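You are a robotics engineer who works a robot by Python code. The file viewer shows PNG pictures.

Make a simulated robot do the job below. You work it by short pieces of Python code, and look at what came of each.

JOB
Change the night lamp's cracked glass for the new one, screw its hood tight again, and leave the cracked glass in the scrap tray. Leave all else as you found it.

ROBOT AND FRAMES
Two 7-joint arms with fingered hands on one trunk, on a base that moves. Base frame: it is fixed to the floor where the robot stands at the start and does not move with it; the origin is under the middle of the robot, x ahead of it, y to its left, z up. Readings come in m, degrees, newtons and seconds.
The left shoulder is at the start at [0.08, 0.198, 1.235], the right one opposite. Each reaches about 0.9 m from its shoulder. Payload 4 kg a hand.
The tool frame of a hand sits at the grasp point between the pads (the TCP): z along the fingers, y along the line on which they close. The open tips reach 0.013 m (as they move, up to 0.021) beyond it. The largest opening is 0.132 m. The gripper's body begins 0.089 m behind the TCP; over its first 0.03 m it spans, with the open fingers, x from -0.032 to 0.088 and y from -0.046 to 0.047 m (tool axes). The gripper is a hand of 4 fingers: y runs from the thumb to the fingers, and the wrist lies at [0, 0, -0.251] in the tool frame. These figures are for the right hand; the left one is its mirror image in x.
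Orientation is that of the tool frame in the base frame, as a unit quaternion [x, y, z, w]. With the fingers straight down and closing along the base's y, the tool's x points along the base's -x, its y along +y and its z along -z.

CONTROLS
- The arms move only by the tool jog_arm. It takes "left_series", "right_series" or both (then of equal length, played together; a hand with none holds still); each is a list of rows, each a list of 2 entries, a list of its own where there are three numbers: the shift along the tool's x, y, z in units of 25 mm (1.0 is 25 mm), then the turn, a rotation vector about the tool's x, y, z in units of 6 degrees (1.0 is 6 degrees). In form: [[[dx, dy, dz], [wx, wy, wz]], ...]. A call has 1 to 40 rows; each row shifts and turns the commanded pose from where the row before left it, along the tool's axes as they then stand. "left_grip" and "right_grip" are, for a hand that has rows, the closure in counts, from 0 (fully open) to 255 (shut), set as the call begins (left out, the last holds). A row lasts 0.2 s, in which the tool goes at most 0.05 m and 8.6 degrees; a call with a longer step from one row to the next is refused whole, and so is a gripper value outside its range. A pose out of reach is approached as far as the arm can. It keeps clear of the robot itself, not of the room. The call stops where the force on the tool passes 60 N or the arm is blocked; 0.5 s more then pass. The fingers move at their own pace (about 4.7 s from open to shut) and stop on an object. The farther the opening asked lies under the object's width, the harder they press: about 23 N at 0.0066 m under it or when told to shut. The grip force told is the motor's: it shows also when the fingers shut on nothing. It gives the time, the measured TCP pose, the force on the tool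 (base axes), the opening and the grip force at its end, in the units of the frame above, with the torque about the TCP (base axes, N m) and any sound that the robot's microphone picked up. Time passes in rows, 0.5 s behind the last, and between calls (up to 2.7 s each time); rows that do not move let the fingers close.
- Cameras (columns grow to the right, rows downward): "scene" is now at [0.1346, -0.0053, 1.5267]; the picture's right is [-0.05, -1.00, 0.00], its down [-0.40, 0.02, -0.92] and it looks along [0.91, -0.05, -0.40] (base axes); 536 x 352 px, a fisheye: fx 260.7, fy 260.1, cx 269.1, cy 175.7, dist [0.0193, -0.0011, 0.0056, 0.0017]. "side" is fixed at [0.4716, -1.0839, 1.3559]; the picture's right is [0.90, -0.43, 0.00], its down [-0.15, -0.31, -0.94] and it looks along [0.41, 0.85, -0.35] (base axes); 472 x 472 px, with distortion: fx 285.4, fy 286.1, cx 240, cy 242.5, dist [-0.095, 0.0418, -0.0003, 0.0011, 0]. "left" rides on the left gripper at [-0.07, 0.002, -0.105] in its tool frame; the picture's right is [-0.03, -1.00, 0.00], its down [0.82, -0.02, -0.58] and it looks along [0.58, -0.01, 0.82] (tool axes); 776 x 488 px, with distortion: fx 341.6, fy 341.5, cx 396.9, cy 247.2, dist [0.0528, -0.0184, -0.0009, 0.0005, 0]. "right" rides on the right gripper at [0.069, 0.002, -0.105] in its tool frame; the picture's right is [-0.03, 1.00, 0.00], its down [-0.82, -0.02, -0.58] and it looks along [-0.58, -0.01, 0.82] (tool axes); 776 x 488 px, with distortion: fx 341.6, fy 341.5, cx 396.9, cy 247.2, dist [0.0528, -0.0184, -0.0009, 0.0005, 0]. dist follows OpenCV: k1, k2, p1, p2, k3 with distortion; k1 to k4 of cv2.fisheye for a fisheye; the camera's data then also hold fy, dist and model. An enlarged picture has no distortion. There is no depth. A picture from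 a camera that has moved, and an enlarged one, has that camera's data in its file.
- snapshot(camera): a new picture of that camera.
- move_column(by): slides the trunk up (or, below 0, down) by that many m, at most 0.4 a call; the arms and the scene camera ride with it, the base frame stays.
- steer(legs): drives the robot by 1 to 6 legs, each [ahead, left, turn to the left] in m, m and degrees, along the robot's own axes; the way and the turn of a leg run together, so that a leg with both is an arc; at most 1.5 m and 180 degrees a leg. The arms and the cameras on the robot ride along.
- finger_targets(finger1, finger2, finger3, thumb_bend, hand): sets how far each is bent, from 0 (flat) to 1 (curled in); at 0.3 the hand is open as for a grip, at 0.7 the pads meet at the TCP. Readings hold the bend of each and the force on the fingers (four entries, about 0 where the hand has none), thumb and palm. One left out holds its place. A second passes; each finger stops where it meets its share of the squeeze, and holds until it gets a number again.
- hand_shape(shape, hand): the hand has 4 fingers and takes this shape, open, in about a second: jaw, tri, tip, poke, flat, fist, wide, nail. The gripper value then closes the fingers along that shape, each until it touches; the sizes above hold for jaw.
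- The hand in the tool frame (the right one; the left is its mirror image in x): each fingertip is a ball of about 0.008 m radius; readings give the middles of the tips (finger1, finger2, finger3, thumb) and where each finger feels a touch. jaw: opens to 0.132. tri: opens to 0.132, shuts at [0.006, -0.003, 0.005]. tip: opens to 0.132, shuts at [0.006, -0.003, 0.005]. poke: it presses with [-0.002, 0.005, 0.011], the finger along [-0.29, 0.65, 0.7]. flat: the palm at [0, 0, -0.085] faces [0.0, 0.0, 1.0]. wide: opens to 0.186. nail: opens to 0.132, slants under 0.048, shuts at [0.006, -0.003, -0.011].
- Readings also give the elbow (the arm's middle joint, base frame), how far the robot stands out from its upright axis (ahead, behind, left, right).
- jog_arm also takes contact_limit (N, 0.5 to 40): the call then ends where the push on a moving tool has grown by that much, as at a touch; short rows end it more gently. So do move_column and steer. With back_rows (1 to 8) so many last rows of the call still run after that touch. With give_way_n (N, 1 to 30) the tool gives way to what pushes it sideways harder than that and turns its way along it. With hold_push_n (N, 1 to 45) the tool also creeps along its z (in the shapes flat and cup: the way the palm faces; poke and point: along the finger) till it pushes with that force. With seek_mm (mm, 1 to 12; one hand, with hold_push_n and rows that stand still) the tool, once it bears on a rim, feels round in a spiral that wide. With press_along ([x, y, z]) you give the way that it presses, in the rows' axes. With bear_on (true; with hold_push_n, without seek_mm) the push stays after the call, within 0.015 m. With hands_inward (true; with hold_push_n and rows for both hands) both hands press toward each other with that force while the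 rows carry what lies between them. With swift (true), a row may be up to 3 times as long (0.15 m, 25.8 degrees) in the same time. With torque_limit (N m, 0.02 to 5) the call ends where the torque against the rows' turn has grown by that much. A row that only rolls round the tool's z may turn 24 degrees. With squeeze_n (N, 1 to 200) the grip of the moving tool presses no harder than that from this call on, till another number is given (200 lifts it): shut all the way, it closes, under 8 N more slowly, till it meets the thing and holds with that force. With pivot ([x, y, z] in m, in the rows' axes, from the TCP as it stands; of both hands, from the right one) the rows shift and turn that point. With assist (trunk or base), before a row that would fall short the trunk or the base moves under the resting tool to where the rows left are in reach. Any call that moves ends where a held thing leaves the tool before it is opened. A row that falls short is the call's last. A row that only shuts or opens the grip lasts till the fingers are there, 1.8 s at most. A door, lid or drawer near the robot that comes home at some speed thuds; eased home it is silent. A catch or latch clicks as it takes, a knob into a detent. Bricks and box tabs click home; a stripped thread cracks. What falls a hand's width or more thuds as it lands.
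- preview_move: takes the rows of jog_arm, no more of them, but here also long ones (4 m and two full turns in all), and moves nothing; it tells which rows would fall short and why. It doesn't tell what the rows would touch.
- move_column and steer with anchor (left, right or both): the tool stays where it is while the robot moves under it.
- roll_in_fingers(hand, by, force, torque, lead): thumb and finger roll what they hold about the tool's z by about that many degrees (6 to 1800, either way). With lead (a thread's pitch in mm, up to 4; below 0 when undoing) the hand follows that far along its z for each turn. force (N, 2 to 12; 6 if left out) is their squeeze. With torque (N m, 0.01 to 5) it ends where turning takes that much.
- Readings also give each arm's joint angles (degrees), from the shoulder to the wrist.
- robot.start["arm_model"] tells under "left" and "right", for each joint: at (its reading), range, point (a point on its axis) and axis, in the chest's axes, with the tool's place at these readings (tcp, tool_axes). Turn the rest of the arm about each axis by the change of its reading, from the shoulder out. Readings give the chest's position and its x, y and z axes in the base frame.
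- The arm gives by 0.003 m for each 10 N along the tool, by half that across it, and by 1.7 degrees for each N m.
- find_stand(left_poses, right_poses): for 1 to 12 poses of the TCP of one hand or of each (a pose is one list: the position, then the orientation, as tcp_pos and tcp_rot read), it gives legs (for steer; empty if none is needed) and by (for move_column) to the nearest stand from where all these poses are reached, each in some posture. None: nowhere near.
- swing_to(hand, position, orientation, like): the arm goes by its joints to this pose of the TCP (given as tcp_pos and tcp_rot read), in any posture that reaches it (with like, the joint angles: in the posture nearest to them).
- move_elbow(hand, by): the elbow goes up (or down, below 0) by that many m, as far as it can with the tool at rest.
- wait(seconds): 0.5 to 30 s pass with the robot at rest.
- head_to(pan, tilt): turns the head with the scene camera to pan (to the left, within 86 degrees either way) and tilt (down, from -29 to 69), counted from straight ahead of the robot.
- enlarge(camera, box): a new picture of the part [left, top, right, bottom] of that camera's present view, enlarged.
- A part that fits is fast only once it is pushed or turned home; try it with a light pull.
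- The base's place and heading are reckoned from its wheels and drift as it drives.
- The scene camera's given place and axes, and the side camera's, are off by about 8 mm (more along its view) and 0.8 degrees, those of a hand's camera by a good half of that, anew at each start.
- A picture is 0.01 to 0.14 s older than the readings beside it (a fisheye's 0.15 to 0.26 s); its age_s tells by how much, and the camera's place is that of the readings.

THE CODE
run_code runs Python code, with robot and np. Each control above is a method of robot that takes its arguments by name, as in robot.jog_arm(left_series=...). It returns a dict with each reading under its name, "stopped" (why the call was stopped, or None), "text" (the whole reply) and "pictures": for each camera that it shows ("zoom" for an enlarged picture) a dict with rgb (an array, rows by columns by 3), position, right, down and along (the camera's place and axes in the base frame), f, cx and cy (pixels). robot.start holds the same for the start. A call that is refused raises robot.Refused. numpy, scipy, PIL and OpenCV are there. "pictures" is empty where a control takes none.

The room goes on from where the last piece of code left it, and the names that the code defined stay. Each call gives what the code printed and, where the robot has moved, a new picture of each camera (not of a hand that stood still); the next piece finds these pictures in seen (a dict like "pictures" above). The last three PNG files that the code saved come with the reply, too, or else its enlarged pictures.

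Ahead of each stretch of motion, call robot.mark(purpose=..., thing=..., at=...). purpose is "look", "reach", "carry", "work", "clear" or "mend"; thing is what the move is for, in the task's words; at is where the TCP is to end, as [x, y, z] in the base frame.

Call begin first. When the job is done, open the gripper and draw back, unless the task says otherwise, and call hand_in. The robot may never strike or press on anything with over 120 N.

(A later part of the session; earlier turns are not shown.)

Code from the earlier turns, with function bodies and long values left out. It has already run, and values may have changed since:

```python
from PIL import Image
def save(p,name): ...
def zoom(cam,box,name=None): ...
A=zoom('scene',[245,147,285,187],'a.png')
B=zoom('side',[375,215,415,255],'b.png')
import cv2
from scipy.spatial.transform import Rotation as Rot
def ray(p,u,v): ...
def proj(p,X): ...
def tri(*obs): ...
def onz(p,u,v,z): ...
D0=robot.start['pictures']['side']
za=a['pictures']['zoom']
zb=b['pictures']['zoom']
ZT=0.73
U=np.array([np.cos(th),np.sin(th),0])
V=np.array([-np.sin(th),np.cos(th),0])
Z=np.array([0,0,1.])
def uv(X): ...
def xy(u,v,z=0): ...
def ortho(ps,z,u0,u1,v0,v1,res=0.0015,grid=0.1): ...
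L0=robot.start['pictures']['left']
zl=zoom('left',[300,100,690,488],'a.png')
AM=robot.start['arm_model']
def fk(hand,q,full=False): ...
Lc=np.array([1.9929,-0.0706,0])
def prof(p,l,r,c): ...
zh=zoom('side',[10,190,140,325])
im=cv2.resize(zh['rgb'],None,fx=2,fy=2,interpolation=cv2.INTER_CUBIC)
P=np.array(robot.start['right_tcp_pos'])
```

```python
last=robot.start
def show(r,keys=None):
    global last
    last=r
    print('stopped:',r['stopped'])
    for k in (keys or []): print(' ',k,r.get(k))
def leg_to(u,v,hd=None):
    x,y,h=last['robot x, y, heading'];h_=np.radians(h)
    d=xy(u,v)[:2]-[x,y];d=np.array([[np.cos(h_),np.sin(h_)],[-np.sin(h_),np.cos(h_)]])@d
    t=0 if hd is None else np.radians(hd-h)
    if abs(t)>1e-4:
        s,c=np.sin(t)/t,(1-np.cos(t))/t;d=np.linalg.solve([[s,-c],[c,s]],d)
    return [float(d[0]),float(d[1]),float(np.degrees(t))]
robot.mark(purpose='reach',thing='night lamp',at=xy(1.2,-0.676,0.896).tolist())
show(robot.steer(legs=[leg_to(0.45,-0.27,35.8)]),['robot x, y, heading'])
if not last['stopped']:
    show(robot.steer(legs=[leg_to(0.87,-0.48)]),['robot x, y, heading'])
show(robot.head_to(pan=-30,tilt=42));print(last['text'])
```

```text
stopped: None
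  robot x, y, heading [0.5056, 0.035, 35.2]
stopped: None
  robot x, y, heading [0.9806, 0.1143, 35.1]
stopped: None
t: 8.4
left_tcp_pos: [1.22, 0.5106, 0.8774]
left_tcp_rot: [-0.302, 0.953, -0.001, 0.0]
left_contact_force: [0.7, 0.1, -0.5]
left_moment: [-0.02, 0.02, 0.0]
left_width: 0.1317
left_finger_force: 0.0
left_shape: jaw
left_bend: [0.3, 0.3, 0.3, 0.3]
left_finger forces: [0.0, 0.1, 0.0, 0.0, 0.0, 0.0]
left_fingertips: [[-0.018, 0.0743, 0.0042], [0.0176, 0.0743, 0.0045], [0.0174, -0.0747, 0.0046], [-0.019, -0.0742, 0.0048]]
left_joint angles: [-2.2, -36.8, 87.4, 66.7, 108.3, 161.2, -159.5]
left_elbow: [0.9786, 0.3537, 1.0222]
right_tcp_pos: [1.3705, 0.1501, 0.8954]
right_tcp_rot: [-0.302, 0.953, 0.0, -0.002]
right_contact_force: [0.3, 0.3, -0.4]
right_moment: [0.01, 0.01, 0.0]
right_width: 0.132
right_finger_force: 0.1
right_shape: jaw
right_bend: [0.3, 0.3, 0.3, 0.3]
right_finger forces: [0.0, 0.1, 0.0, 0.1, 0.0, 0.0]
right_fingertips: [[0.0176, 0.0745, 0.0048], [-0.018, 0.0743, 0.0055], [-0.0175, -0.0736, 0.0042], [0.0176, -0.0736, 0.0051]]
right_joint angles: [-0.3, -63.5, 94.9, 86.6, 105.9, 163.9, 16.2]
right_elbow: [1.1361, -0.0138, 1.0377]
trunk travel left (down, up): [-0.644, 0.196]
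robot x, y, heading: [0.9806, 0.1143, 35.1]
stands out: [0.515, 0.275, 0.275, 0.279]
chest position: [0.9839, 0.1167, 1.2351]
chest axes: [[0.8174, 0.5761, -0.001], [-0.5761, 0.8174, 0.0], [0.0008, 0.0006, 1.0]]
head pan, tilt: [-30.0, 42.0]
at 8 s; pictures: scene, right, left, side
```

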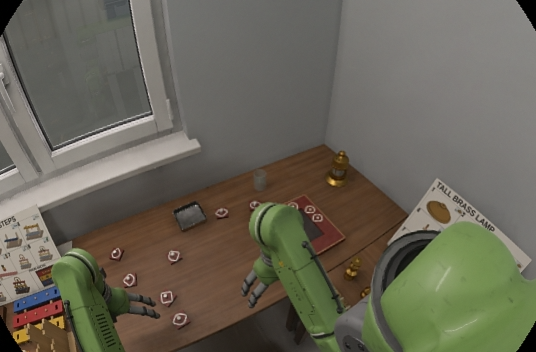

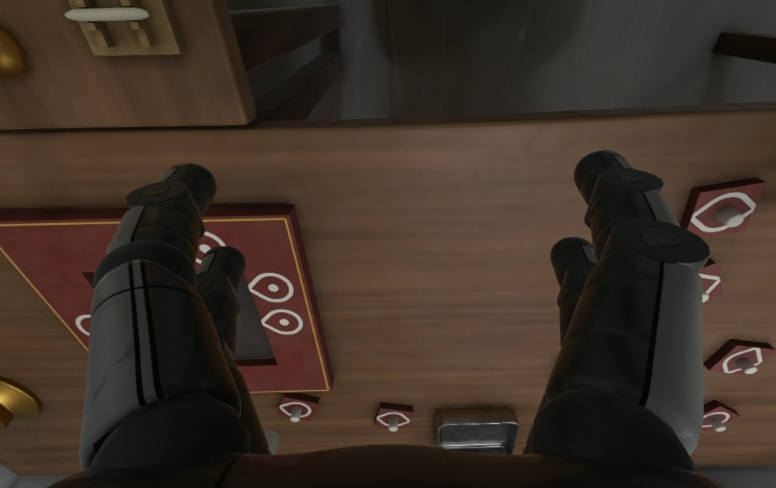

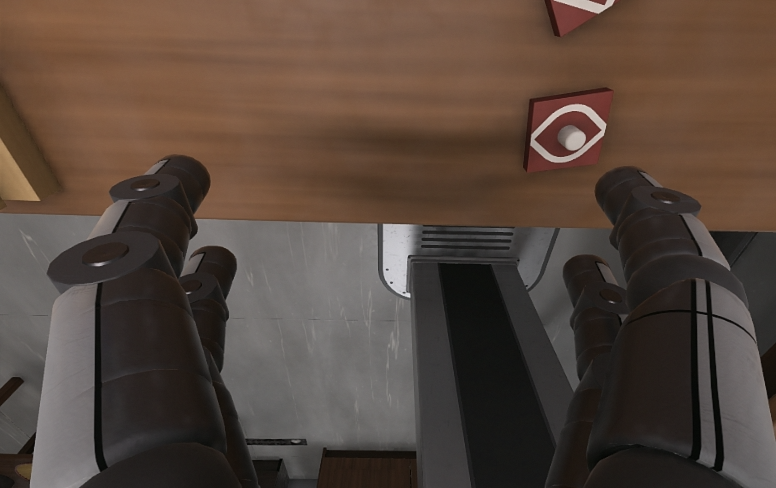

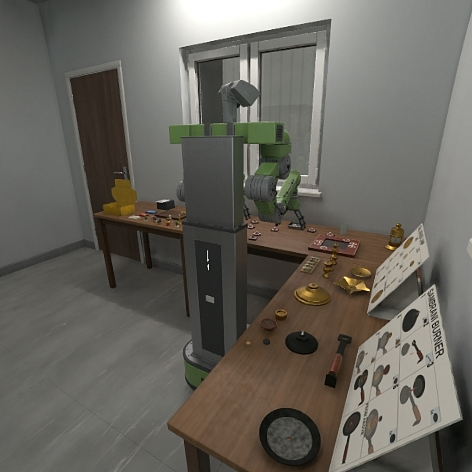

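```python
S1=seen['scene'];R1=seen['right'];L1=seen['left']
A1=zoom('scene',[316,146,360,190],'a.png')
z4=zoom('side',[160,100,340,280],'b.png')
z5=zoom('scene',[90,130,380,345])
Image.fromarray(np.hstack([ortho([S1,z5],ZT,1.0,1.9,-1.4,-0.2,res=0.0016),ortho([R1],ZT,1.0,1.9,-1.4,-0.2,res=0.0016)])).save('c.png')
print('legs',uv(onz(R1,338,6,0)),uv(onz(R1,340,32,0)),uv(onz(R1,341,52,0)),uv(onz(R1,343,78,0)))
```

```text
legs [ 1.1375 -0.8134  0.    ] [ 1.188  -0.8156  0.    ] [ 1.2297 -0.8188  0.    ] [ 1.288  -0.8214  0.    ]
at 8 s; pictures: a.png, b.png, c.png
```

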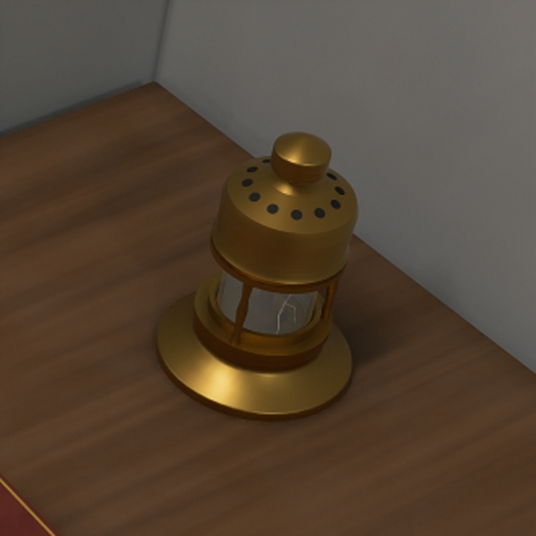

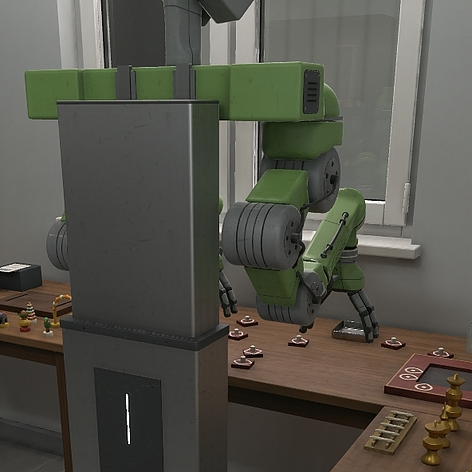

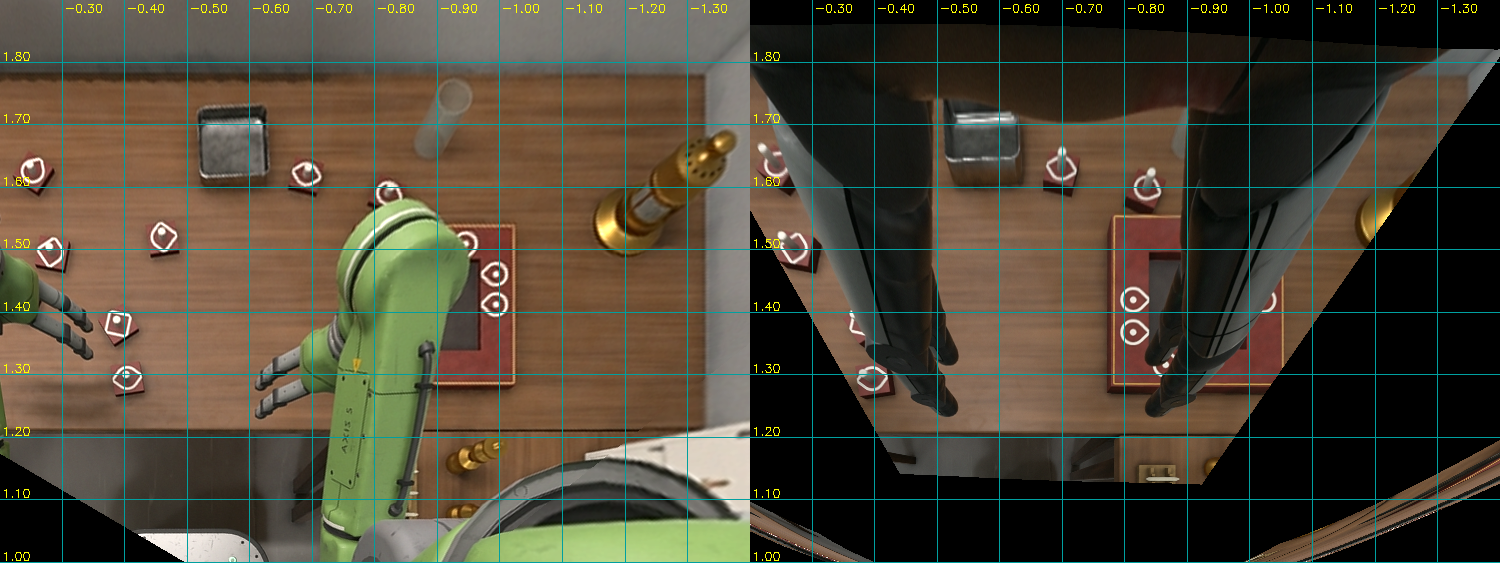

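```python
from scipy.spatial.transform import Slerp
print('sill',uv(tri((za,107,158),(zb,131,101))[0]))
print('lamp',uv(onz(A1,254,352,0.745)),uv(onz(A1,304,143,0.90)))
def pose(h,r=None):
    r=r or last
    return np.array(r[h+'_tcp_pos'],float),Rot.from_quat(r[h+'_tcp_rot'])
def down(psi):
    x=np.cos(np.radians(psi))*U+np.sin(np.radians(psi))*V;z=-Z
    return Rot.from_matrix(np.stack([x,np.cross(z,x),z],1))
def sideL(az,t):
    d=np.cos(np.radians(az))*U+np.sin(np.radians(az))*V;t=np.radians(t)
    z=d*np.cos(t)-Z*np.sin(t);x=-Z*np.cos(t)-d*np.sin(t)
    return Rot.from_matrix(np.stack([x,np.cross(z,x),z],1))
def to_rows(poses):
    rows=[]
    for (p0,r0),(p1,r1) in zip(poses[:-1],poses[1:]):
        rows.append([(r0.inv().apply(p1-p0)/0.025).tolist(),(np.degrees((r0.inv()*r1).as_rotvec())/6).tolist()])
    return rows
cur=uv(list(last['robot x, y, heading'][:2])+[0]);print(cur)
sh=xy(cur[0]-1.13,cur[1]+0.515,-0.05)
W=[(xy(1.53,-1.195,0.95),down(150)),(xy(1.53,-1.195,0.85),down(150)),(xy(1.53,-1.195,0.92),down(150)),(xy(1.49,-0.6,0.92),down(150)),(xy(1.49,-0.6,0.85),down(70)),(xy(1.49,-0.6,0.85),down(200)),(xy(1.49,-0.6,0.85),down(350)),(xy(1.49,-0.6,0.95),down(200)),(xy(1.41,-0.7,0.88),down(200)),(xy(1.41,-0.7,0.77),down(200)),(xy(1.66,-0.57,0.83),down(200)),(xy(1.66,-0.885,0.82),down(200))]
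print(robot.preview_move(right_series=to_rows([pose('right')]+[(p+sh,r) for p,r in W]))['text'])
for az in (-45,-60,-80):
    R_=sideL(az,14);c=xy(1.49,-0.6,0.79)
    W=[(c-R_.apply([0,0,0.09])+Z*0.04,R_),(c,R_)]
    print(az,robot.preview_move(left_series=to_rows([pose('left')]+[(p+sh,r) for p,r in W]))['text'])
```

```text
sill [ 1.771  -0.6892  0.9745]
lamp [ 1.5325 -1.1911  0.745 ] [ 1.5224 -1.1784  0.9   ]
[ 0.8639 -0.4779  0.    ]
right hand would fall short: row 1, 2, 3, 4, 8 (row 1: the arm would meet the robot's body; short by 0.459 m and 28.0 degrees; another posture of the arm reaches the last pose; with assist the robot looks for a place from which the rows are in reach)
right fingertips at the last pose, as now bent (base frame): [[1.555, 0.149, 0.766], [1.575, 0.179, 0.766], [1.697, 0.095, 0.766], [1.677, 0.065, 0.766]]
-45 left hand would fall short: row 1, 2 (row 1: joint 5 at its end (1 is at the shoulder); short by 0.124 m and 42.0 degrees; another posture of the arm reaches the last pose; with assist the robot looks for a place from which the rows are in reach)
left fingertips at the last pose, as now bent (base frame): [[1.344, 0.326, 0.757], [1.335, 0.327, 0.722], [1.311, 0.181, 0.722], [1.319, 0.18, 0.757]]
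-60 left hand would fall short: row 1, 2 (row 1: joint 4, 5 at its end (1 is at the shoulder); short by 0.126 m and 51.0 degrees; another posture of the arm reaches the last pose; with assist the robot looks for a place from which the rows are in reach)
left fingertips at the last pose, as now bent (base frame): [[1.361, 0.318, 0.757], [1.353, 0.322, 0.722], [1.292, 0.187, 0.722], [1.3, 0.183, 0.757]]
-80 left hand would fall short: row 1, 2 (row 1: joint 5 at its end (1 is at the shoulder); short by 0.119 m and 59.0 degrees; another posture of the arm reaches the last pose; with assist the robot looks for a place from which the rows are in reach)
left fingertips at the last pose, as now bent (base frame): [[1.381, 0.301, 0.757], [1.374, 0.307, 0.722], [1.271, 0.201, 0.722], [1.277, 0.195, 0.757]]
at 8 s; pictures: scene, side
```

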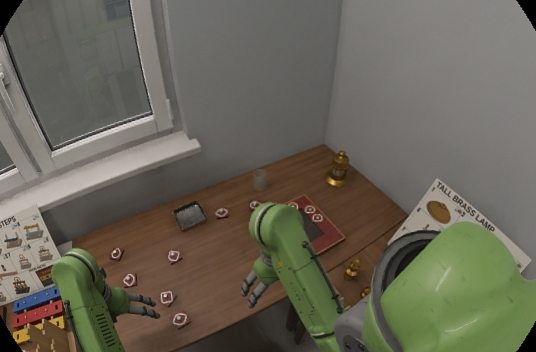

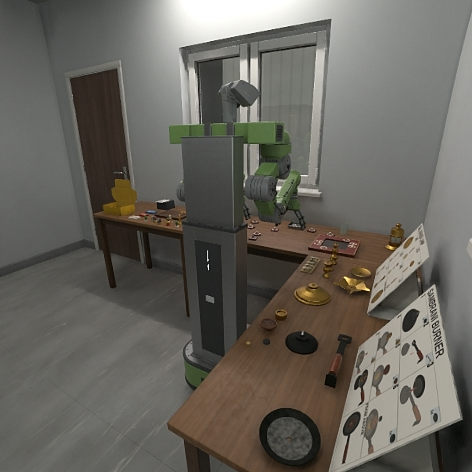

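```python
from scipy.optimize import least_squares
def chest(u,v,z,hd=35.6): return xy(u,v,z),Rot.from_euler('z',hd,degrees=True).as_matrix()
def ik(h,p,r,ch,q0,w=1e-4):
    c,Rc=ch;pt=Rc.T@(p-c);Rt=Rc.T@r.as_matrix();rg=np.array(AM[h]['range'])
    q0=np.clip(q0,rg[:,0]+.01,rg[:,1]-.01)
    def f(q):
        P,T=fk(h,q);return np.r_[(P-pt)*5,Rot.from_matrix(Rt.T@T).as_rotvec(),w*(q-q0)]
    s=least_squares(f,q0,bounds=(rg[:,0],rg[:,1]),max_nfev=60)
    P,T,pts=fk(h,s.x,True)
    return s.x,np.linalg.norm(s.fun[:6]),uv(c+Rc@pts[3])
ch=chest(1.13,-0.515,1.285)
rng=np.random.default_rng(0)
for az in (-15,-30,-45,-60,-80,-95):
    R_=sideL(az,14);c=xy(1.49,-0.6,0.79);got=[]
    for q5,q6 in [(120,120),(0,120),(-120,120),(120,-120),(0,-120),(-120,-120)]:
        for q7 in (-90,90):
            q,e,el=ik('left',c,R_,ch,np.array([-20,-30,50,30,q5,q6,q7.]),w=1e-5)
            if e<0.005 and not any(abs(q[5]-g[5])<60 for g in got): got.append(q);print(az,q.round(0),el)
W=[(xy(1.65,-0.85,0.95),down(170)),(xy(1.53,-1.195,0.95),down(150)),(xy(1.53,-1.195,0.85),down(150)),(xy(1.53,-1.195,0.92),down(150)),(xy(1.55,-0.9,0.92),down(150)),(xy(1.49,-0.6,0.92),down(150)),(xy(1.49,-0.6,0.85),down(70)),(xy(1.49,-0.6,0.85),down(200)),(xy(1.49,-0.6,0.85),down(350)),(xy(1.49,-0.6,0.95),down(200)),(xy(1.41,-0.7,0.88),down(200)),(xy(1.41,-0.7,0.77),down(200)),(xy(1.66,-0.57,0.83),down(200)),(xy(1.66,-0.885,0.82),down(200))]
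print(robot.preview_move(right_series=to_rows([pose('right')]+[(p+sh,r) for p,r in W]))['text'])
```

```text
Traceback (most recent call last):
  File "code12", line 18
    q,e,el=ik('left',c,R_,ch,np.array([-20,-30,50,30,q5,q6,q7.]),w=1e-5)
                                                              ^
SyntaxError: invalid syntax
at 8 s; pictures: none, as the robot has not moved
```

```python
from scipy.optimize import least_squares
def chest(u,v,z,hd=35.6): return xy(u,v,z),Rot.from_euler('z',hd,degrees=True).as_matrix()
def ik(h,p,r,ch,q0,w=1e-4):
    c,Rc=ch;pt=Rc.T@(p-c);Rt=Rc.T@r.as_matrix();rg=np.array(AM[h]['range'])
    q0=np.clip(q0,rg[:,0]+.01,rg[:,1]-.01)
    def f(q):
        P,T=fk(h,q);return np.r_[(P-pt)*5,Rot.from_matrix(Rt.T@T).as_rotvec(),w*(q-q0)]
    s=least_squares(f,q0,bounds=(rg[:,0],rg[:,1]),max_nfev=40)
    P,T,pts=fk(h,s.x,True)
    return s.x,np.linalg.norm(s.fun[:6]),uv(c+Rc@pts[3])
ch=chest(1.13,-0.515,1.285)
for az in (-15,-30,-45,-60,-80,-95):
    R_=sideL(az,14);c=xy(1.49,-0.6,0.79);got=[]
    for q5,q6 in [(120,120),(0,120),(-120,120),(120,-120),(0,-120),(-120,-120)]:
        for q7 in (-90,90):
            q,e,el=ik('left',c,R_,ch,np.array([-20.,-30,50,30,q5,q6,q7]),w=1e-5)
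            if e<0.005 and not any(abs(q[5]-g[5])<60 for g in got): got.append(q);print(az,q.round(0),el)
W=[(xy(1.65,-0.85,0.95),down(170)),(xy(1.53,-1.195,0.95),down(150)),(xy(1.53,-1.195,0.85),down(150)),(xy(1.53,-1.195,0.92),down(150)),(xy(1.55,-0.9,0.92),down(150)),(xy(1.49,-0.6,0.92),down(150)),(xy(1.49,-0.6,0.85),down(70)),(xy(1.49,-0.6,0.85),down(200)),(xy(1.49,-0.6,0.85),down(350)),(xy(1.49,-0.6,0.95),down(200)),(xy(1.41,-0.7,0.88),down(200)),(xy(1.41,-0.7,0.77),down(200)),(xy(1.66,-0.57,0.83),down(200)),(xy(1.66,-0.885,0.82),down(200))]
print(robot.preview_move(right_series=to_rows([pose('right')]+[(p+sh,r) for p,r in W]))['text'])
```

```text
-15 [-78. -37.  42.  65.  76.  71.  -5.] [ 1.1988 -0.2673  0.9874]
-15 [ -78.  -42.   55.   54.  -67.  -71. -141.] [ 1.2006 -0.2763  1.0045]
-30 [-67. -42.  34.  78.  76.  41.   4.] [ 1.1695 -0.226   0.9885]
-30 [ -67.  -49.   49.   66.  -88.  -42. -148.] [ 1.1734 -0.2351  1.0067]
-45 [-45. -59.  66.  53.  -3.  19.  84.] [ 1.1459 -0.2533  1.0368]
-60 [-24. -49.  49.  66. 110. -41. -11.] [ 1.1268 -0.2805  1.0074]
-60 [-24. -59.  77.  39. -79.  44. 131.] [ 1.1546 -0.293   1.0501]
-80 [-10. -42.  64.  42. 108. -78.  -1.] [ 1.1936 -0.3147  1.0177]
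-80 [ -10.  -43.   66.   39. -116.   78.  134.] [ 1.1968 -0.3152  1.0226]
-95 [  -7.   -2.   -4.   84.  109. -102.   21.] [ 1.2218 -0.3191  0.9467]
-95 [  -7.  -28.   67.   22. -131.   97.  123.] [ 1.2635 -0.3245  1.0297]
right hand would fall short: row 1, 2, 3, 4, 5, 6, 10 (row 1: the arm would meet the robot's body; short by 0.171 m and 7.0 degrees; another posture of the arm reaches the last pose; with assist the robot looks for a place from which the rows are in reach)
right fingertips at the last pose, as now bent (base frame): [[1.555, 0.149, 0.766], [1.575, 0.179, 0.766], [1.697, 0.095, 0.766], [1.677, 0.065, 0.766]]
at 8 s; pictures: scene, side
```

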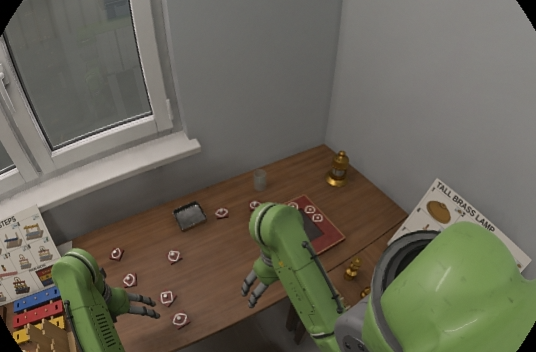

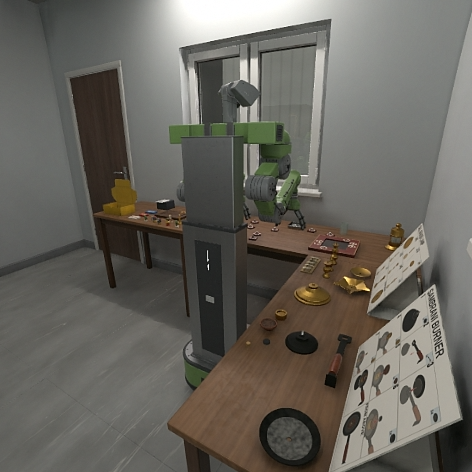

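```python
W=[(xy(1.66,-0.72,0.97),down(170)),(xy(1.66,-0.95,0.97),down(170)),(xy(1.53,-1.195,0.95),down(150)),(xy(1.53,-1.195,0.85),down(150)),(xy(1.53,-1.195,0.92),down(150)),(xy(1.55,-0.9,0.92),down(150)),(xy(1.5,-0.6,0.92),down(150)),(xy(1.5,-0.6,0.85),down(70)),(xy(1.5,-0.6,0.85),down(200)),(xy(1.5,-0.6,0.85),down(350)),(xy(1.5,-0.6,0.93),down(200)),(xy(1.42,-0.7,0.88),down(200)),(xy(1.42,-0.7,0.77),down(200)),(xy(1.66,-0.57,0.83),down(200)),(xy(1.66,-0.885,0.82),down(200))]
print(robot.preview_move(right_series=to_rows([pose('right')]+[(p+sh,r) for p,r in W]))['text'])
qa=np.array(last['left_joint angles'])
R_=sideL(-25,14);c=xy(1.5,-0.6,0.79);pre=c-R_.apply([0,0,0.08])+Z*0.01
qb,e,el=ik('left',pre,R_,ch,np.array([-67.,-42,34,78,76,41,4]));print(qb,e,el)
def jpath(h,qa,qb,ch,n):
    out=[]
    for s in np.linspace(0,1,n+1)[1:]:
        P,T=fk(h,qa+(qb-qa)*s);out.append((ch[0]+ch[1]@P,Rot.from_matrix(ch[1]@T)))
    return out
J=jpath('left',qa,qb,ch,8)
for p,r in J: print(uv(p),uv(r.apply([0,0,1])),uv(r.apply([-1,0,0])))
print(robot.preview_move(left_series=to_rows([pose('left')]+[(p+sh,r) for p,r in J+[(c,R_)]]))['text'])
print(robot.preview_move(left_series=to_rows([pose('left')]+[(p+sh,r) for p,r in [(pre,R_),(c,R_)]]))['text'])
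```

```text
right hand would fall short: row 1, 7, 8, 9, 10, 11, 12, 13, 14 (row 1: joint 3, 6 at its end (1 is at the shoulder); short by 0.182 m and 9.0 degrees; another posture of the arm reaches the last pose; with assist the robot looks for a place from which the rows are in reach)
right fingertips at the last pose, as now bent (base frame): [[1.555, 0.149, 0.766], [1.575, 0.179, 0.766], [1.697, 0.095, 0.766], [1.677, 0.065, 0.766]]
[-90.2433 -51.1887  38.5213  84.7543  76.3362  73.6413  -7.3631] 7.257843082565314e-05 [ 1.2096 -0.1848  1.0083]
[ 1.5344 -0.3378  0.8891] [ 0.0072  0.2209 -0.9753] [0.9979 0.0611 0.0212]
[ 1.5276 -0.345   0.8622] [ 0.1072  0.4119 -0.9049] [0.9867 0.0676 0.1477]
[ 1.5275 -0.3581  0.8463] [ 0.2857  0.5305 -0.7981] [0.9405 0.0048 0.3398]
[ 1.53   -0.3823  0.8386] [ 0.5086  0.5431 -0.6681] [ 0.8299 -0.1026  0.5484]
[ 1.5282 -0.4198  0.8357] [ 0.7276  0.4342 -0.5312] [ 0.6526 -0.1993  0.731 ]
[ 1.5144 -0.4683  0.8339] [ 0.8895  0.2128 -0.4043] [ 0.448  -0.2323  0.8633]
[ 1.4823 -0.5209  0.8294] [ 0.9489 -0.0866 -0.3035] [ 0.2838 -0.1869  0.9405]
[ 1.4297 -0.5672  0.8194] [ 0.8794 -0.4101 -0.2419] [ 0.2193 -0.1022  0.9703]
every row is in reach
left fingertips at the last pose, as now bent (base frame): [[1.326, 0.335, 0.757], [1.317, 0.333, 0.722], [1.345, 0.188, 0.722], [1.353, 0.189, 0.757]]
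every row is in reach
left fingertips at the last pose, as now bent (base frame): [[1.326, 0.335, 0.757], [1.317, 0.333, 0.722], [1.345, 0.188, 0.722], [1.353, 0.189, 0.757]]
at 8 s; pictures: scene, side
```

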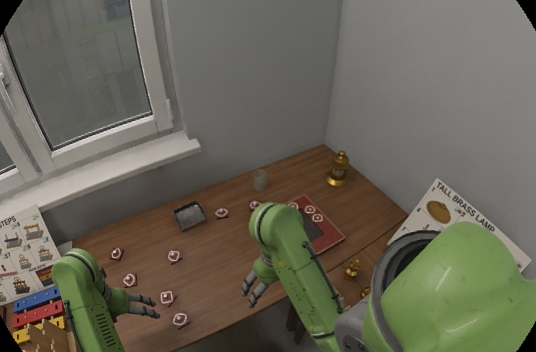

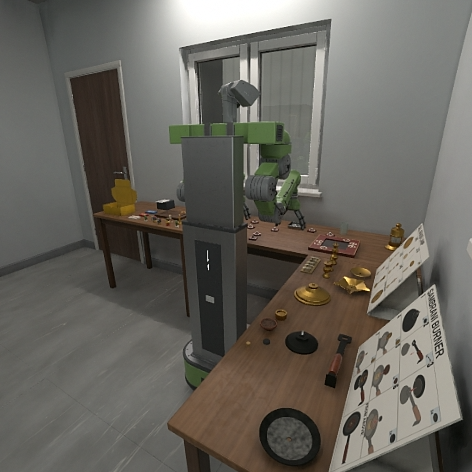

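```python
def tryW(ub,vb,zs,ws,hs,psi=150):
    sh=xy(cur[0]-ub,cur[1]-vb,1.235-zs)
    W=[(xy(1.64,-0.72,0.93),down(170)),(xy(1.64,-0.95,0.96),down(170)),(xy(1.53,-1.195,0.95),down(psi)),(xy(1.53,-1.195,0.85),down(psi)),(xy(1.53,-1.195,0.91),down(psi)),(xy(1.55,-0.9,0.91),down(psi)),(xy(*ws,0.91),down(psi)),(xy(*ws,0.85),down(70)),(xy(*ws,0.85),down(200)),(xy(*ws,0.85),down(350)),(xy(*ws,0.93),down(200)),(xy(*hs,0.88),down(200)),(xy(*hs,0.77),down(200)),(xy(1.66,-0.57,0.83),down(200)),(xy(1.66,-0.885,0.82),down(200))]
    print((ub,vb,zs,ws,hs),robot.preview_move(right_series=to_rows([pose('right')]+[(p+sh,r) for p,r in W]))['text'].split('\n')[0])
tryW(1.13,-0.515,1.285,(1.5,-0.6),(1.42,-0.7))
tryW(1.13,-0.515,1.31,(1.5,-0.6),(1.42,-0.7))
tryW(1.14,-0.515,1.33,(1.51,-0.6),(1.43,-0.7))
tryW(1.12,-0.515,1.31,(1.5,-0.6),(1.42,-0.7))
```

```text
(1.13, -0.515, 1.285, (1.5, -0.6), (1.42, -0.7)) right hand would fall short: row 7, 8 (row 7: the arm would meet the robot's body; short by 0.173 m and 0.0 degrees; another posture of the arm reaches the last pose; with assist the robot looks for a place from which the rows are in reach)
(1.13, -0.515, 1.31, (1.5, -0.6), (1.42, -0.7)) every row is in reach
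(1.14, -0.515, 1.33, (1.51, -0.6), (1.43, -0.7)) every row is in reach
(1.12, -0.515, 1.31, (1.5, -0.6), (1.42, -0.7)) every row is in reach
at 8 s; pictures: scene, side
```

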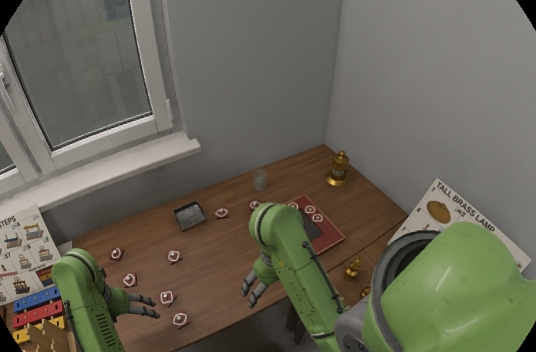

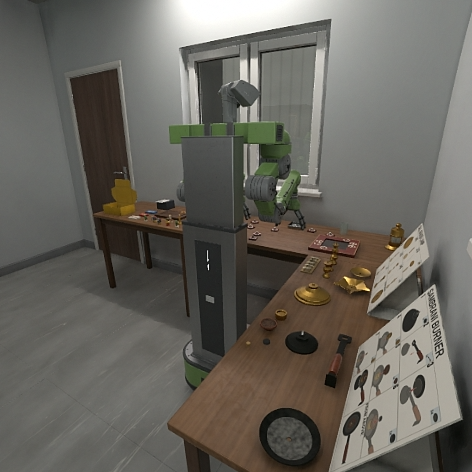

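```python
robot.mark(purpose='reach',thing='night lamp',at=xy(1.455,-0.711,0.97).tolist())
show(robot.move_column(by=0.075),['chest position'])
show(robot.steer(legs=[leg_to(1.12,-0.513)]),['robot x, y, heading','chest position','right_tcp_pos','left_tcp_pos'])
print(uv(last['chest position']))
```

```text
stopped: None
  chest position [0.9844, 0.1199, 1.307]
stopped: None
  robot x, y, heading [1.2012, 0.2298, 35.4]
  chest position [1.2052, 0.2315, 1.3072]
  right_tcp_pos [1.5924, 0.264, 0.97]
  left_tcp_pos [1.4423, 0.6232, 0.953]
[ 1.1147 -0.5133  1.3072]
at 12 s; pictures: scene, right, left, side
```

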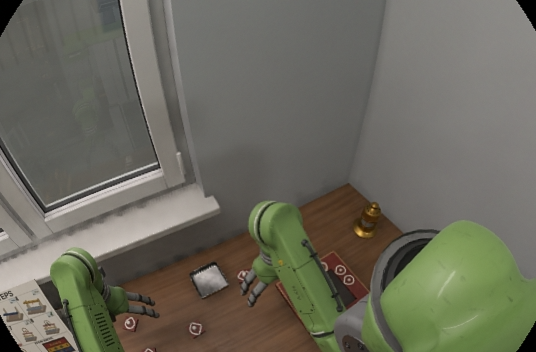

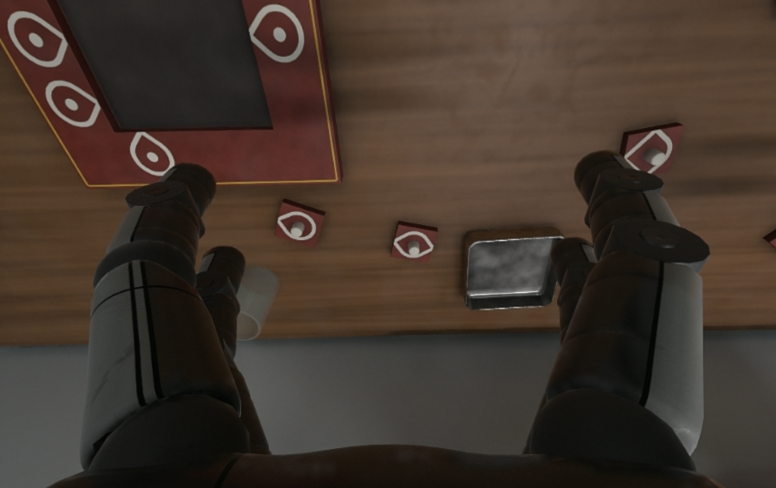

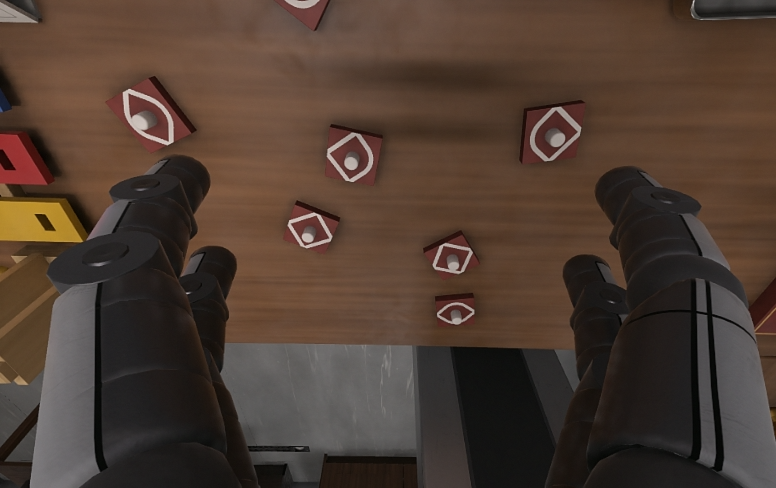

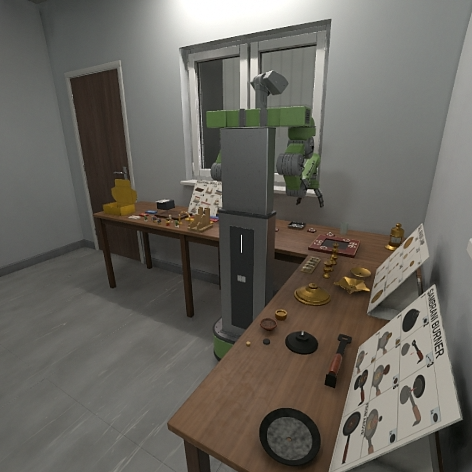

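```python
S2=seen['scene'];R2=seen['right'];L2=seen['left']
A2=zoom('scene',[346,198,390,242],'a.png')
print('tile knob',[ (uv(t[0]),t[1]) for t in [tri((R2,658,158),(L2,558,140)),tri((R2,658,158),(L2,558,140),(S2,196,328))]])
print('frame eye',uv(tri((R1,284,322),(R2,279,36))[0]), 'frame corner',uv(tri((R1,329,390),(R2,336,180))[0]))
print('tile2 knob',uv(tri((L1,574,140),(L2,457,318))[0]))
Image.fromarray(np.hstack([ortho([R2],0.74,1.15,1.85,-1.2,-0.3,res=0.0012),ortho([L2],0.74,1.15,1.85,-0.9,-0.1,res=0.0012)])).save('b.png')
Image.fromarray(ortho([S2,A2],0.74,1.15,1.85,-1.4,-0.3,res=0.0012)).save('c.png')
```

```text
tile knob [(array([ 1.5089, -0.4723,  0.7604]), [0.0006, 0.0006]), (array([ 1.5096, -0.4715,  0.7611]), [0.0015, 0.0007, 0.0016])]
frame eye [ 1.3997 -0.8039  0.7504] frame corner [ 1.5231 -0.7752  0.7505]
tile2 knob [ 1.2867 -0.4117  0.7587]
at 12 s; pictures: a.png, b.png, c.png
```

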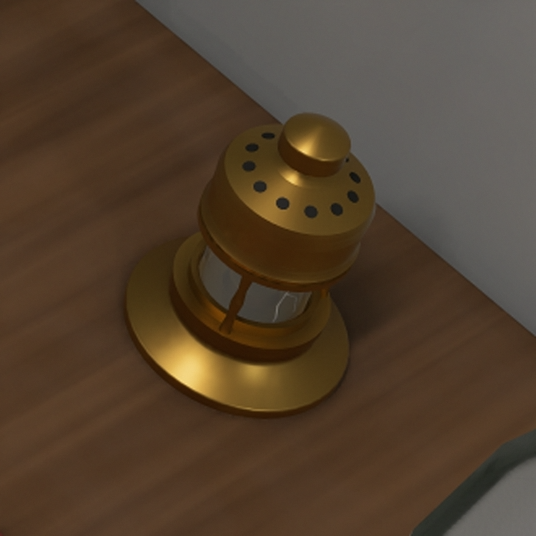

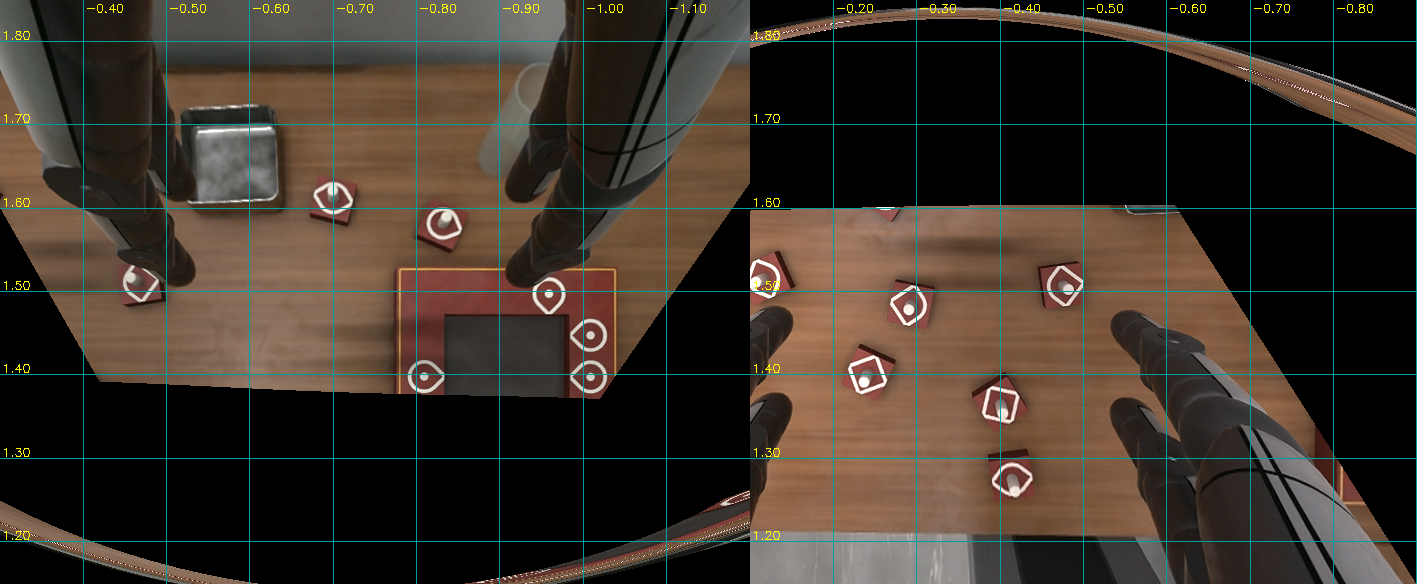

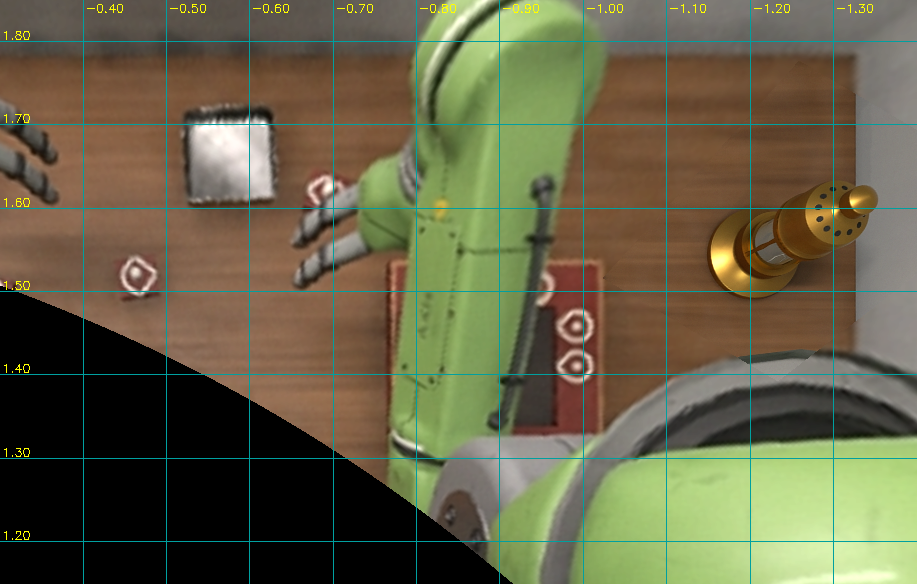

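```python
ZT=0.732
from scipy.interpolate import PchipInterpolator
from scipy.ndimage import gaussian_filter1d
def path(start,W,v=0.04,w=7.5,n=None,sm=0.04):
    P=np.array([start[0]]+[p for p,r in W]);Rs=Rot.concatenate([start[1]]+[r for p,r in W])
    d=[max(np.linalg.norm(P[i+1]-P[i])/v,np.degrees((Rs[i].inv()*Rs[i+1]).magnitude())/w,1e-3) for i in range(len(W))]
    T=np.r_[0,np.cumsum(d)];N=n or max(2,int(np.ceil(T[-1]))+2)
    vel=np.minimum(1,np.minimum(np.arange(N)+.7,np.arange(N)[::-1]+.7)/2.2);s=np.cumsum(vel)/vel.sum()
    g=np.linspace(0,T[-1],401);PP=np.stack([np.interp(g,T,P[:,k]) for k in range(3)],1)
    if sm and len(W)>1:
        E=np.vstack([2*PP[0]-PP[:0:-1],PP,2*PP[-1]-PP[-2::-1]]);PP=gaussian_filter1d(E,sm*400,axis=0)[400:801]
    sl=Slerp(T,Rs);tt=np.clip(s*T[-1],0,T[-1])
    return [start]+[(np.array([np.interp(t,g,PP[:,k]) for k in range(3)]),sl(t)) for t in tt]
def st(h):
    p,r=pose(h);x=uv(r.apply([1,0,0]));z=uv(r.apply([0,0,1]))
    print(h,'uvz',uv(p),'psi %.1f'%(np.degrees(np.arctan2(x[1],x[0]))%360),'z',z,'F',uv(last[h+'_contact_force']).round(1),'M',uv(last[h+'_moment']).round(2),'w',last[h+'_width'],'grip',last[h+'_finger_force'],last[h+'_finger forces'],'q',last[h+'_joint angles'])
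KNOWN=set(robot.start.keys())
def extra(r):
    for k in r:
        if k not in KNOWN: print('  +',k,':',r[k])
def go(R=None,L=None,v=0.04,w=7.5,n=None,sm=0.04,tail=0,check=True,**kw):
    hs={h:W for h,W in (('right',R),('left',L)) if W}
    N=n or max(len(path(pose(h),W,v,w))-1 for h,W in hs.items())
    a={h+'_series':to_rows(path(pose(h),W,v,w,N,sm))+[[[0,0,0],[0,0,0]]]*tail for h,W in hs.items()}
    if check:
        t=robot.preview_move(**a)['text']
        if 'every row is in reach' not in t: print('NOT MOVED:',t);return False
    show(robot.jog_arm(**a,**kw));extra(last)
    for h in hs: st(h)
    return not last['stopped']
def cnt(wd): return int(round(255*(1-wd/0.132)))
print(robot.preview_move(right_series=to_rows([pose('right'),(xy(1.62,-0.74,0.94),down(172)),(xy(1.62,-0.97,0.95),down(158)),(xy(1.54,-1.21,0.95),down(143)),(xy(1.54,-1.21,0.843),down(143))]))['text'])
robot.mark(purpose='reach',thing='night lamp',at=xy(1.54,-1.21,0.845).tolist())
go(R=[(xy(1.62,-0.74,0.94),down(172)),(xy(1.62,-0.97,0.95),down(158)),(xy(1.535,-1.20,0.945),down(143))])
print(last['chest position'])
```

```text
every row is in reach
right fingertips at the last pose, as now bent (base frame): [[1.941, -0.013, 0.84], [1.977, -0.013, 0.84], [1.973, -0.161, 0.84], [1.937, -0.161, 0.839]]
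stopped: None
  + right joints allow a turn about the tool's z of : [150.0, -200.0]
right uvz [ 1.5356 -1.2022  0.9457] psi 143.4 z [ 0.0028  0.0004 -1.    ] F [-0.2  0.8  0.5] M [0.   0.02 0.06] w 0.132 grip 0.1 [0.0, 0.0, 0.1, 0.0, 0.0, 0.0] q [54.6, 44.0, 32.1, 23.7, 137.2, 123.7, 28.4]
[1.2085, 0.2311, 1.3084]
at 17 s; pictures: scene, right, side
```

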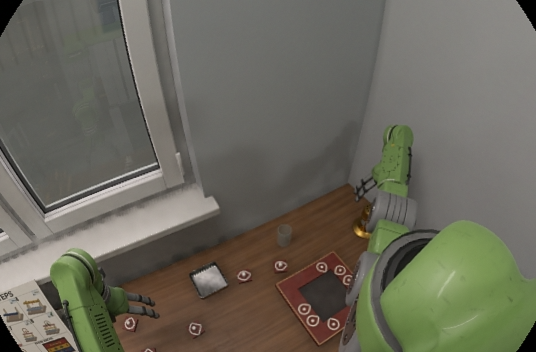

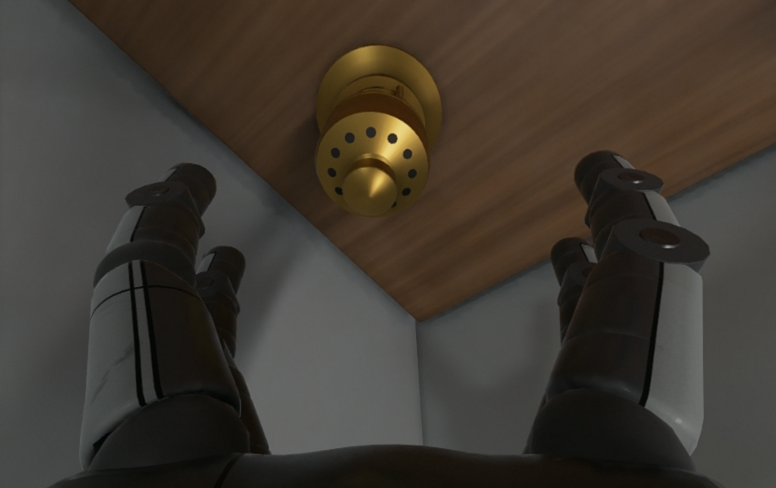

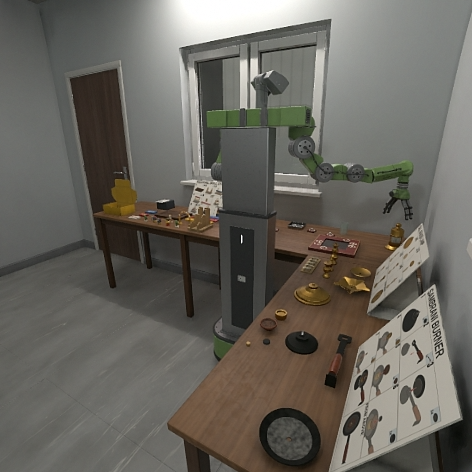

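```python
R3=seen['right'];S3=seen['scene'];r3=last
def zoomk(cam,box,k=2):
    p=dict(zoom(cam,box));p['rgb']=cv2.resize(p['rgb'],None,fx=k,fy=k,interpolation=cv2.INTER_CUBIC)
    p['f']*=k;p['cx']=(p['cx']+.5)*k-.5;p['cy']=(p['cy']+.5)*k-.5
    if 'fy' in p:p['fy']*=k
    return p
def tips(h,r=None):
    r=r or last;p,R_=pose(h,r);return p+R_.apply(np.array(r[h+'_fingertips']))
def circ(c,r,n=72,R_=None):
    t=np.linspace(0,2*np.pi,n,endpoint=False);d=np.stack([np.cos(t),np.sin(t),0*t],1)*r
    return np.array(c)+(d if R_ is None else R_.apply(d))
def over(p,name,circles=(),balls=(),pts=(),g=0.7):
    im=(255*(p['rgb']/255.)**g).astype(np.uint8).copy()
    for c,r in circles:
        for q in proj(p,circ(c,r)): cv2.circle(im,tuple(np.round(q).astype(int)),1,(0,255,255),-1)
    for b_ in balls:
        q=proj(p,b_)[0];rr=0.008*p['f']/((b_-p['position'])@p['along']);cv2.circle(im,tuple(np.round(q).astype(int)),int(abs(rr)),(255,0,255),1)
    for b_ in pts: cv2.drawMarker(im,tuple(np.round(proj(p,b_)[0]).astype(int)),(255,0,0),0,10,1)
    if name: Image.fromarray(im).save(name)
    return im
Z3=zoomk('right',[280,35,480,235],1.3);over(Z3,'a.png')
D3=zoomk('side',[365,185,435,255]);over(D3,'b.png',balls=tips('right'))
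over(R3,'c.png',balls=tips('right'))
```

```text
at 17 s; pictures: a.png, b.png, c.png
```

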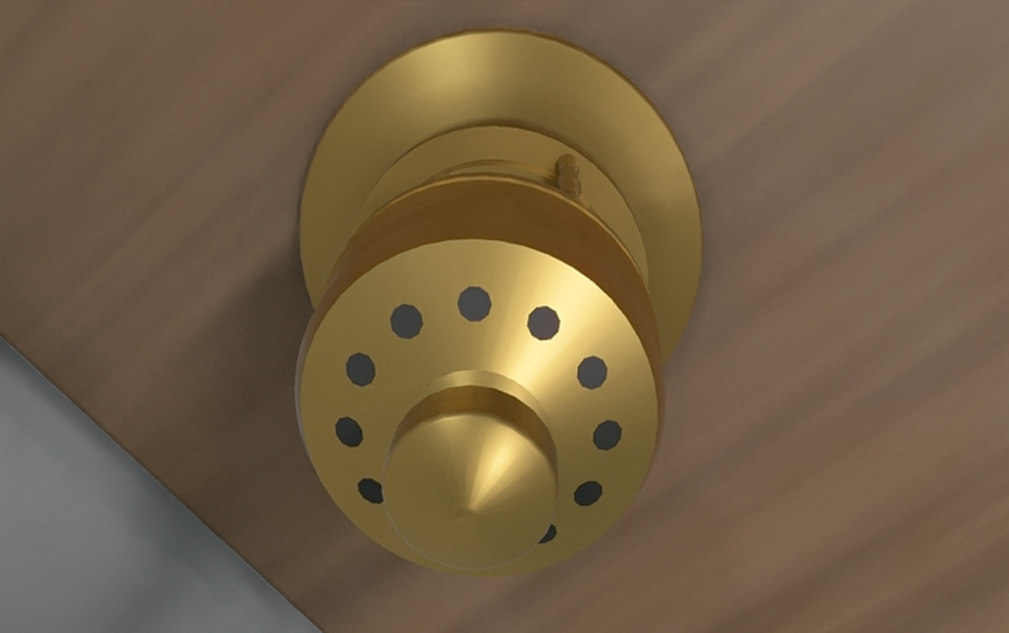

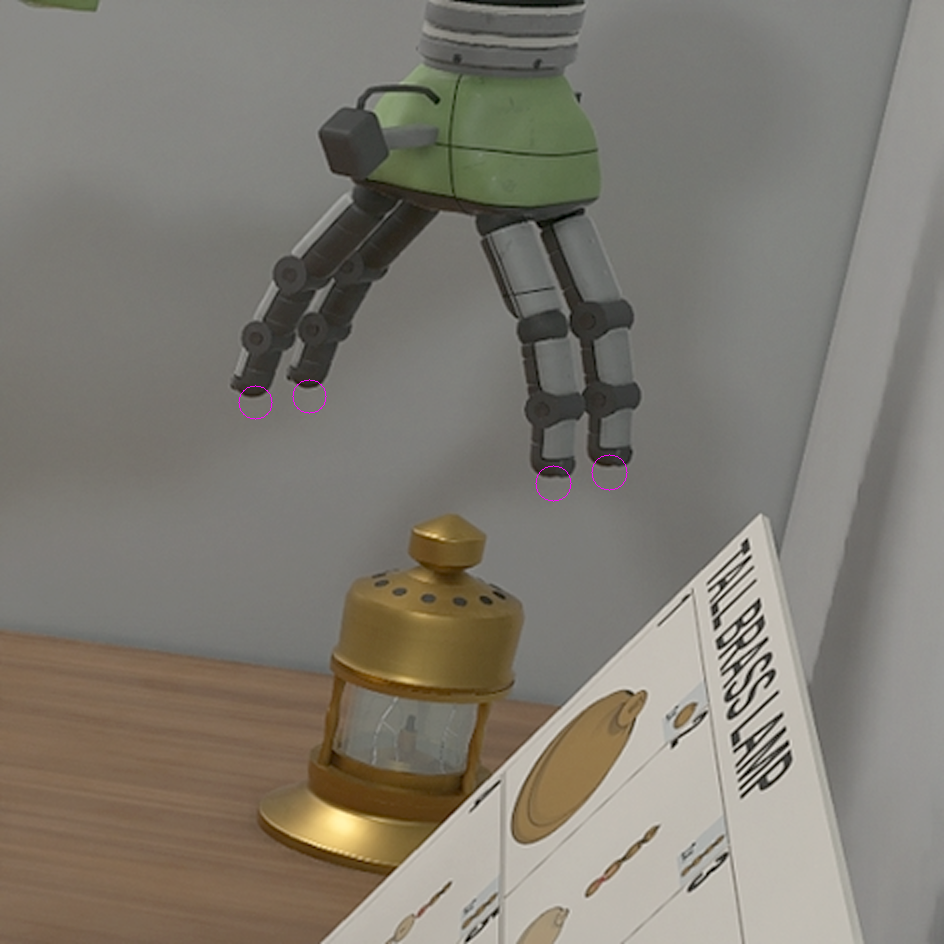

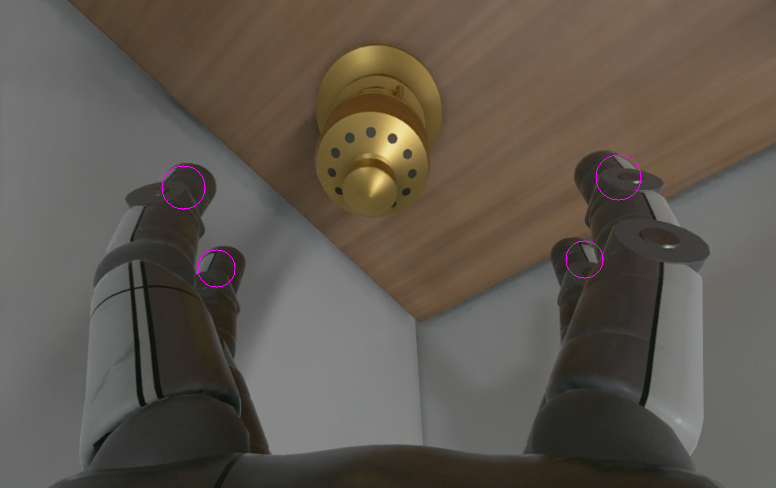

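```python
CAL={'right':np.array([0.0012,0.0007,-0.005,0,0,0]),'left':np.zeros(6),'scene':np.zeros(6)}
def cor(p,c):
    c=CAL[c] if isinstance(c,str) else c
    q=dict(p);M=np.stack([p['right'],p['down'],p['along']],1)
    q['position']=p['position']+M@c[:3];M2=M@Rot.from_rotvec(c[3:]).as_matrix()
    q['right'],q['down'],q['along']=M2.T;return q
def fitc(p,pts,z):
    X=np.array([uv(onz(p,a_,b_,z))[:2] for a_,b_ in pts])
    s=np.linalg.lstsq(np.c_[2*X,np.ones(len(X))],(X**2).sum(1),rcond=None)[0]
    r=np.sqrt(s[2]+s[:2]@s[:2]);return s[:2],round(r,4),round(np.abs(np.linalg.norm(X-s[:2],axis=1)-r).max(),4)
D3c=dict(D3);D3c['cx']-=2;D3c['cy']-=25
foot3=[(301,230),(330,122),(400,53),(495,29),(600,57),(675,135),(701,240),(685,325)]
holes3=[(371,491),(348,432),(360,369),(406,321),(474,303),(543,323),(592,372),(607,435),(588,493)]
for c in (np.zeros(6),CAL['right']):
    p=cor(Z3,c);t=tri((p,469,513),(D3c,453,515));print('apex',uv(t[0]),t[1])
    print(' foot',fitc(p,foot3,0.737),'holes',fitc(p,holes3,0.857),'apex',uv(onz(p,469,513,0.891)))
    print(' post',uv(onz(p,567,163,0.762)))
print('scene',uv(onz(A2,318,128,0.891)),fitc(A2,[(126,295),(140,345),(190,392),(260,411),(320,397),(349,350),(140,255)],0.737))
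```

```text
apex [ 1.5361 -1.2209  0.8953] [0.0005, 0.0005]
 foot (array([ 1.538 , -1.2233]), np.float64(0.0548), np.float64(0.0003)) holes (array([ 1.538 , -1.2231]), np.float64(0.0241), np.float64(0.0001)) apex [ 1.5375 -1.222   0.891 ]
 post [ 1.5262 -1.1918  0.762 ]
apex [ 1.5367 -1.2207  0.895 ] [0.0008, 0.0008]
 foot (array([ 1.5377, -1.2218]), np.float64(0.0556), np.float64(0.0003)) holes (array([ 1.5382, -1.2222]), np.float64(0.0246), np.float64(0.0001)) apex [ 1.5379 -1.2214  0.891 ]
 post [ 1.5258 -1.1899  0.762 ]
scene [ 1.544  -1.1984  0.891 ] (array([ 1.5487, -1.2076]), np.float64(0.0543), np.float64(0.001))
at 17 s; pictures: none, as the robot has not moved
```

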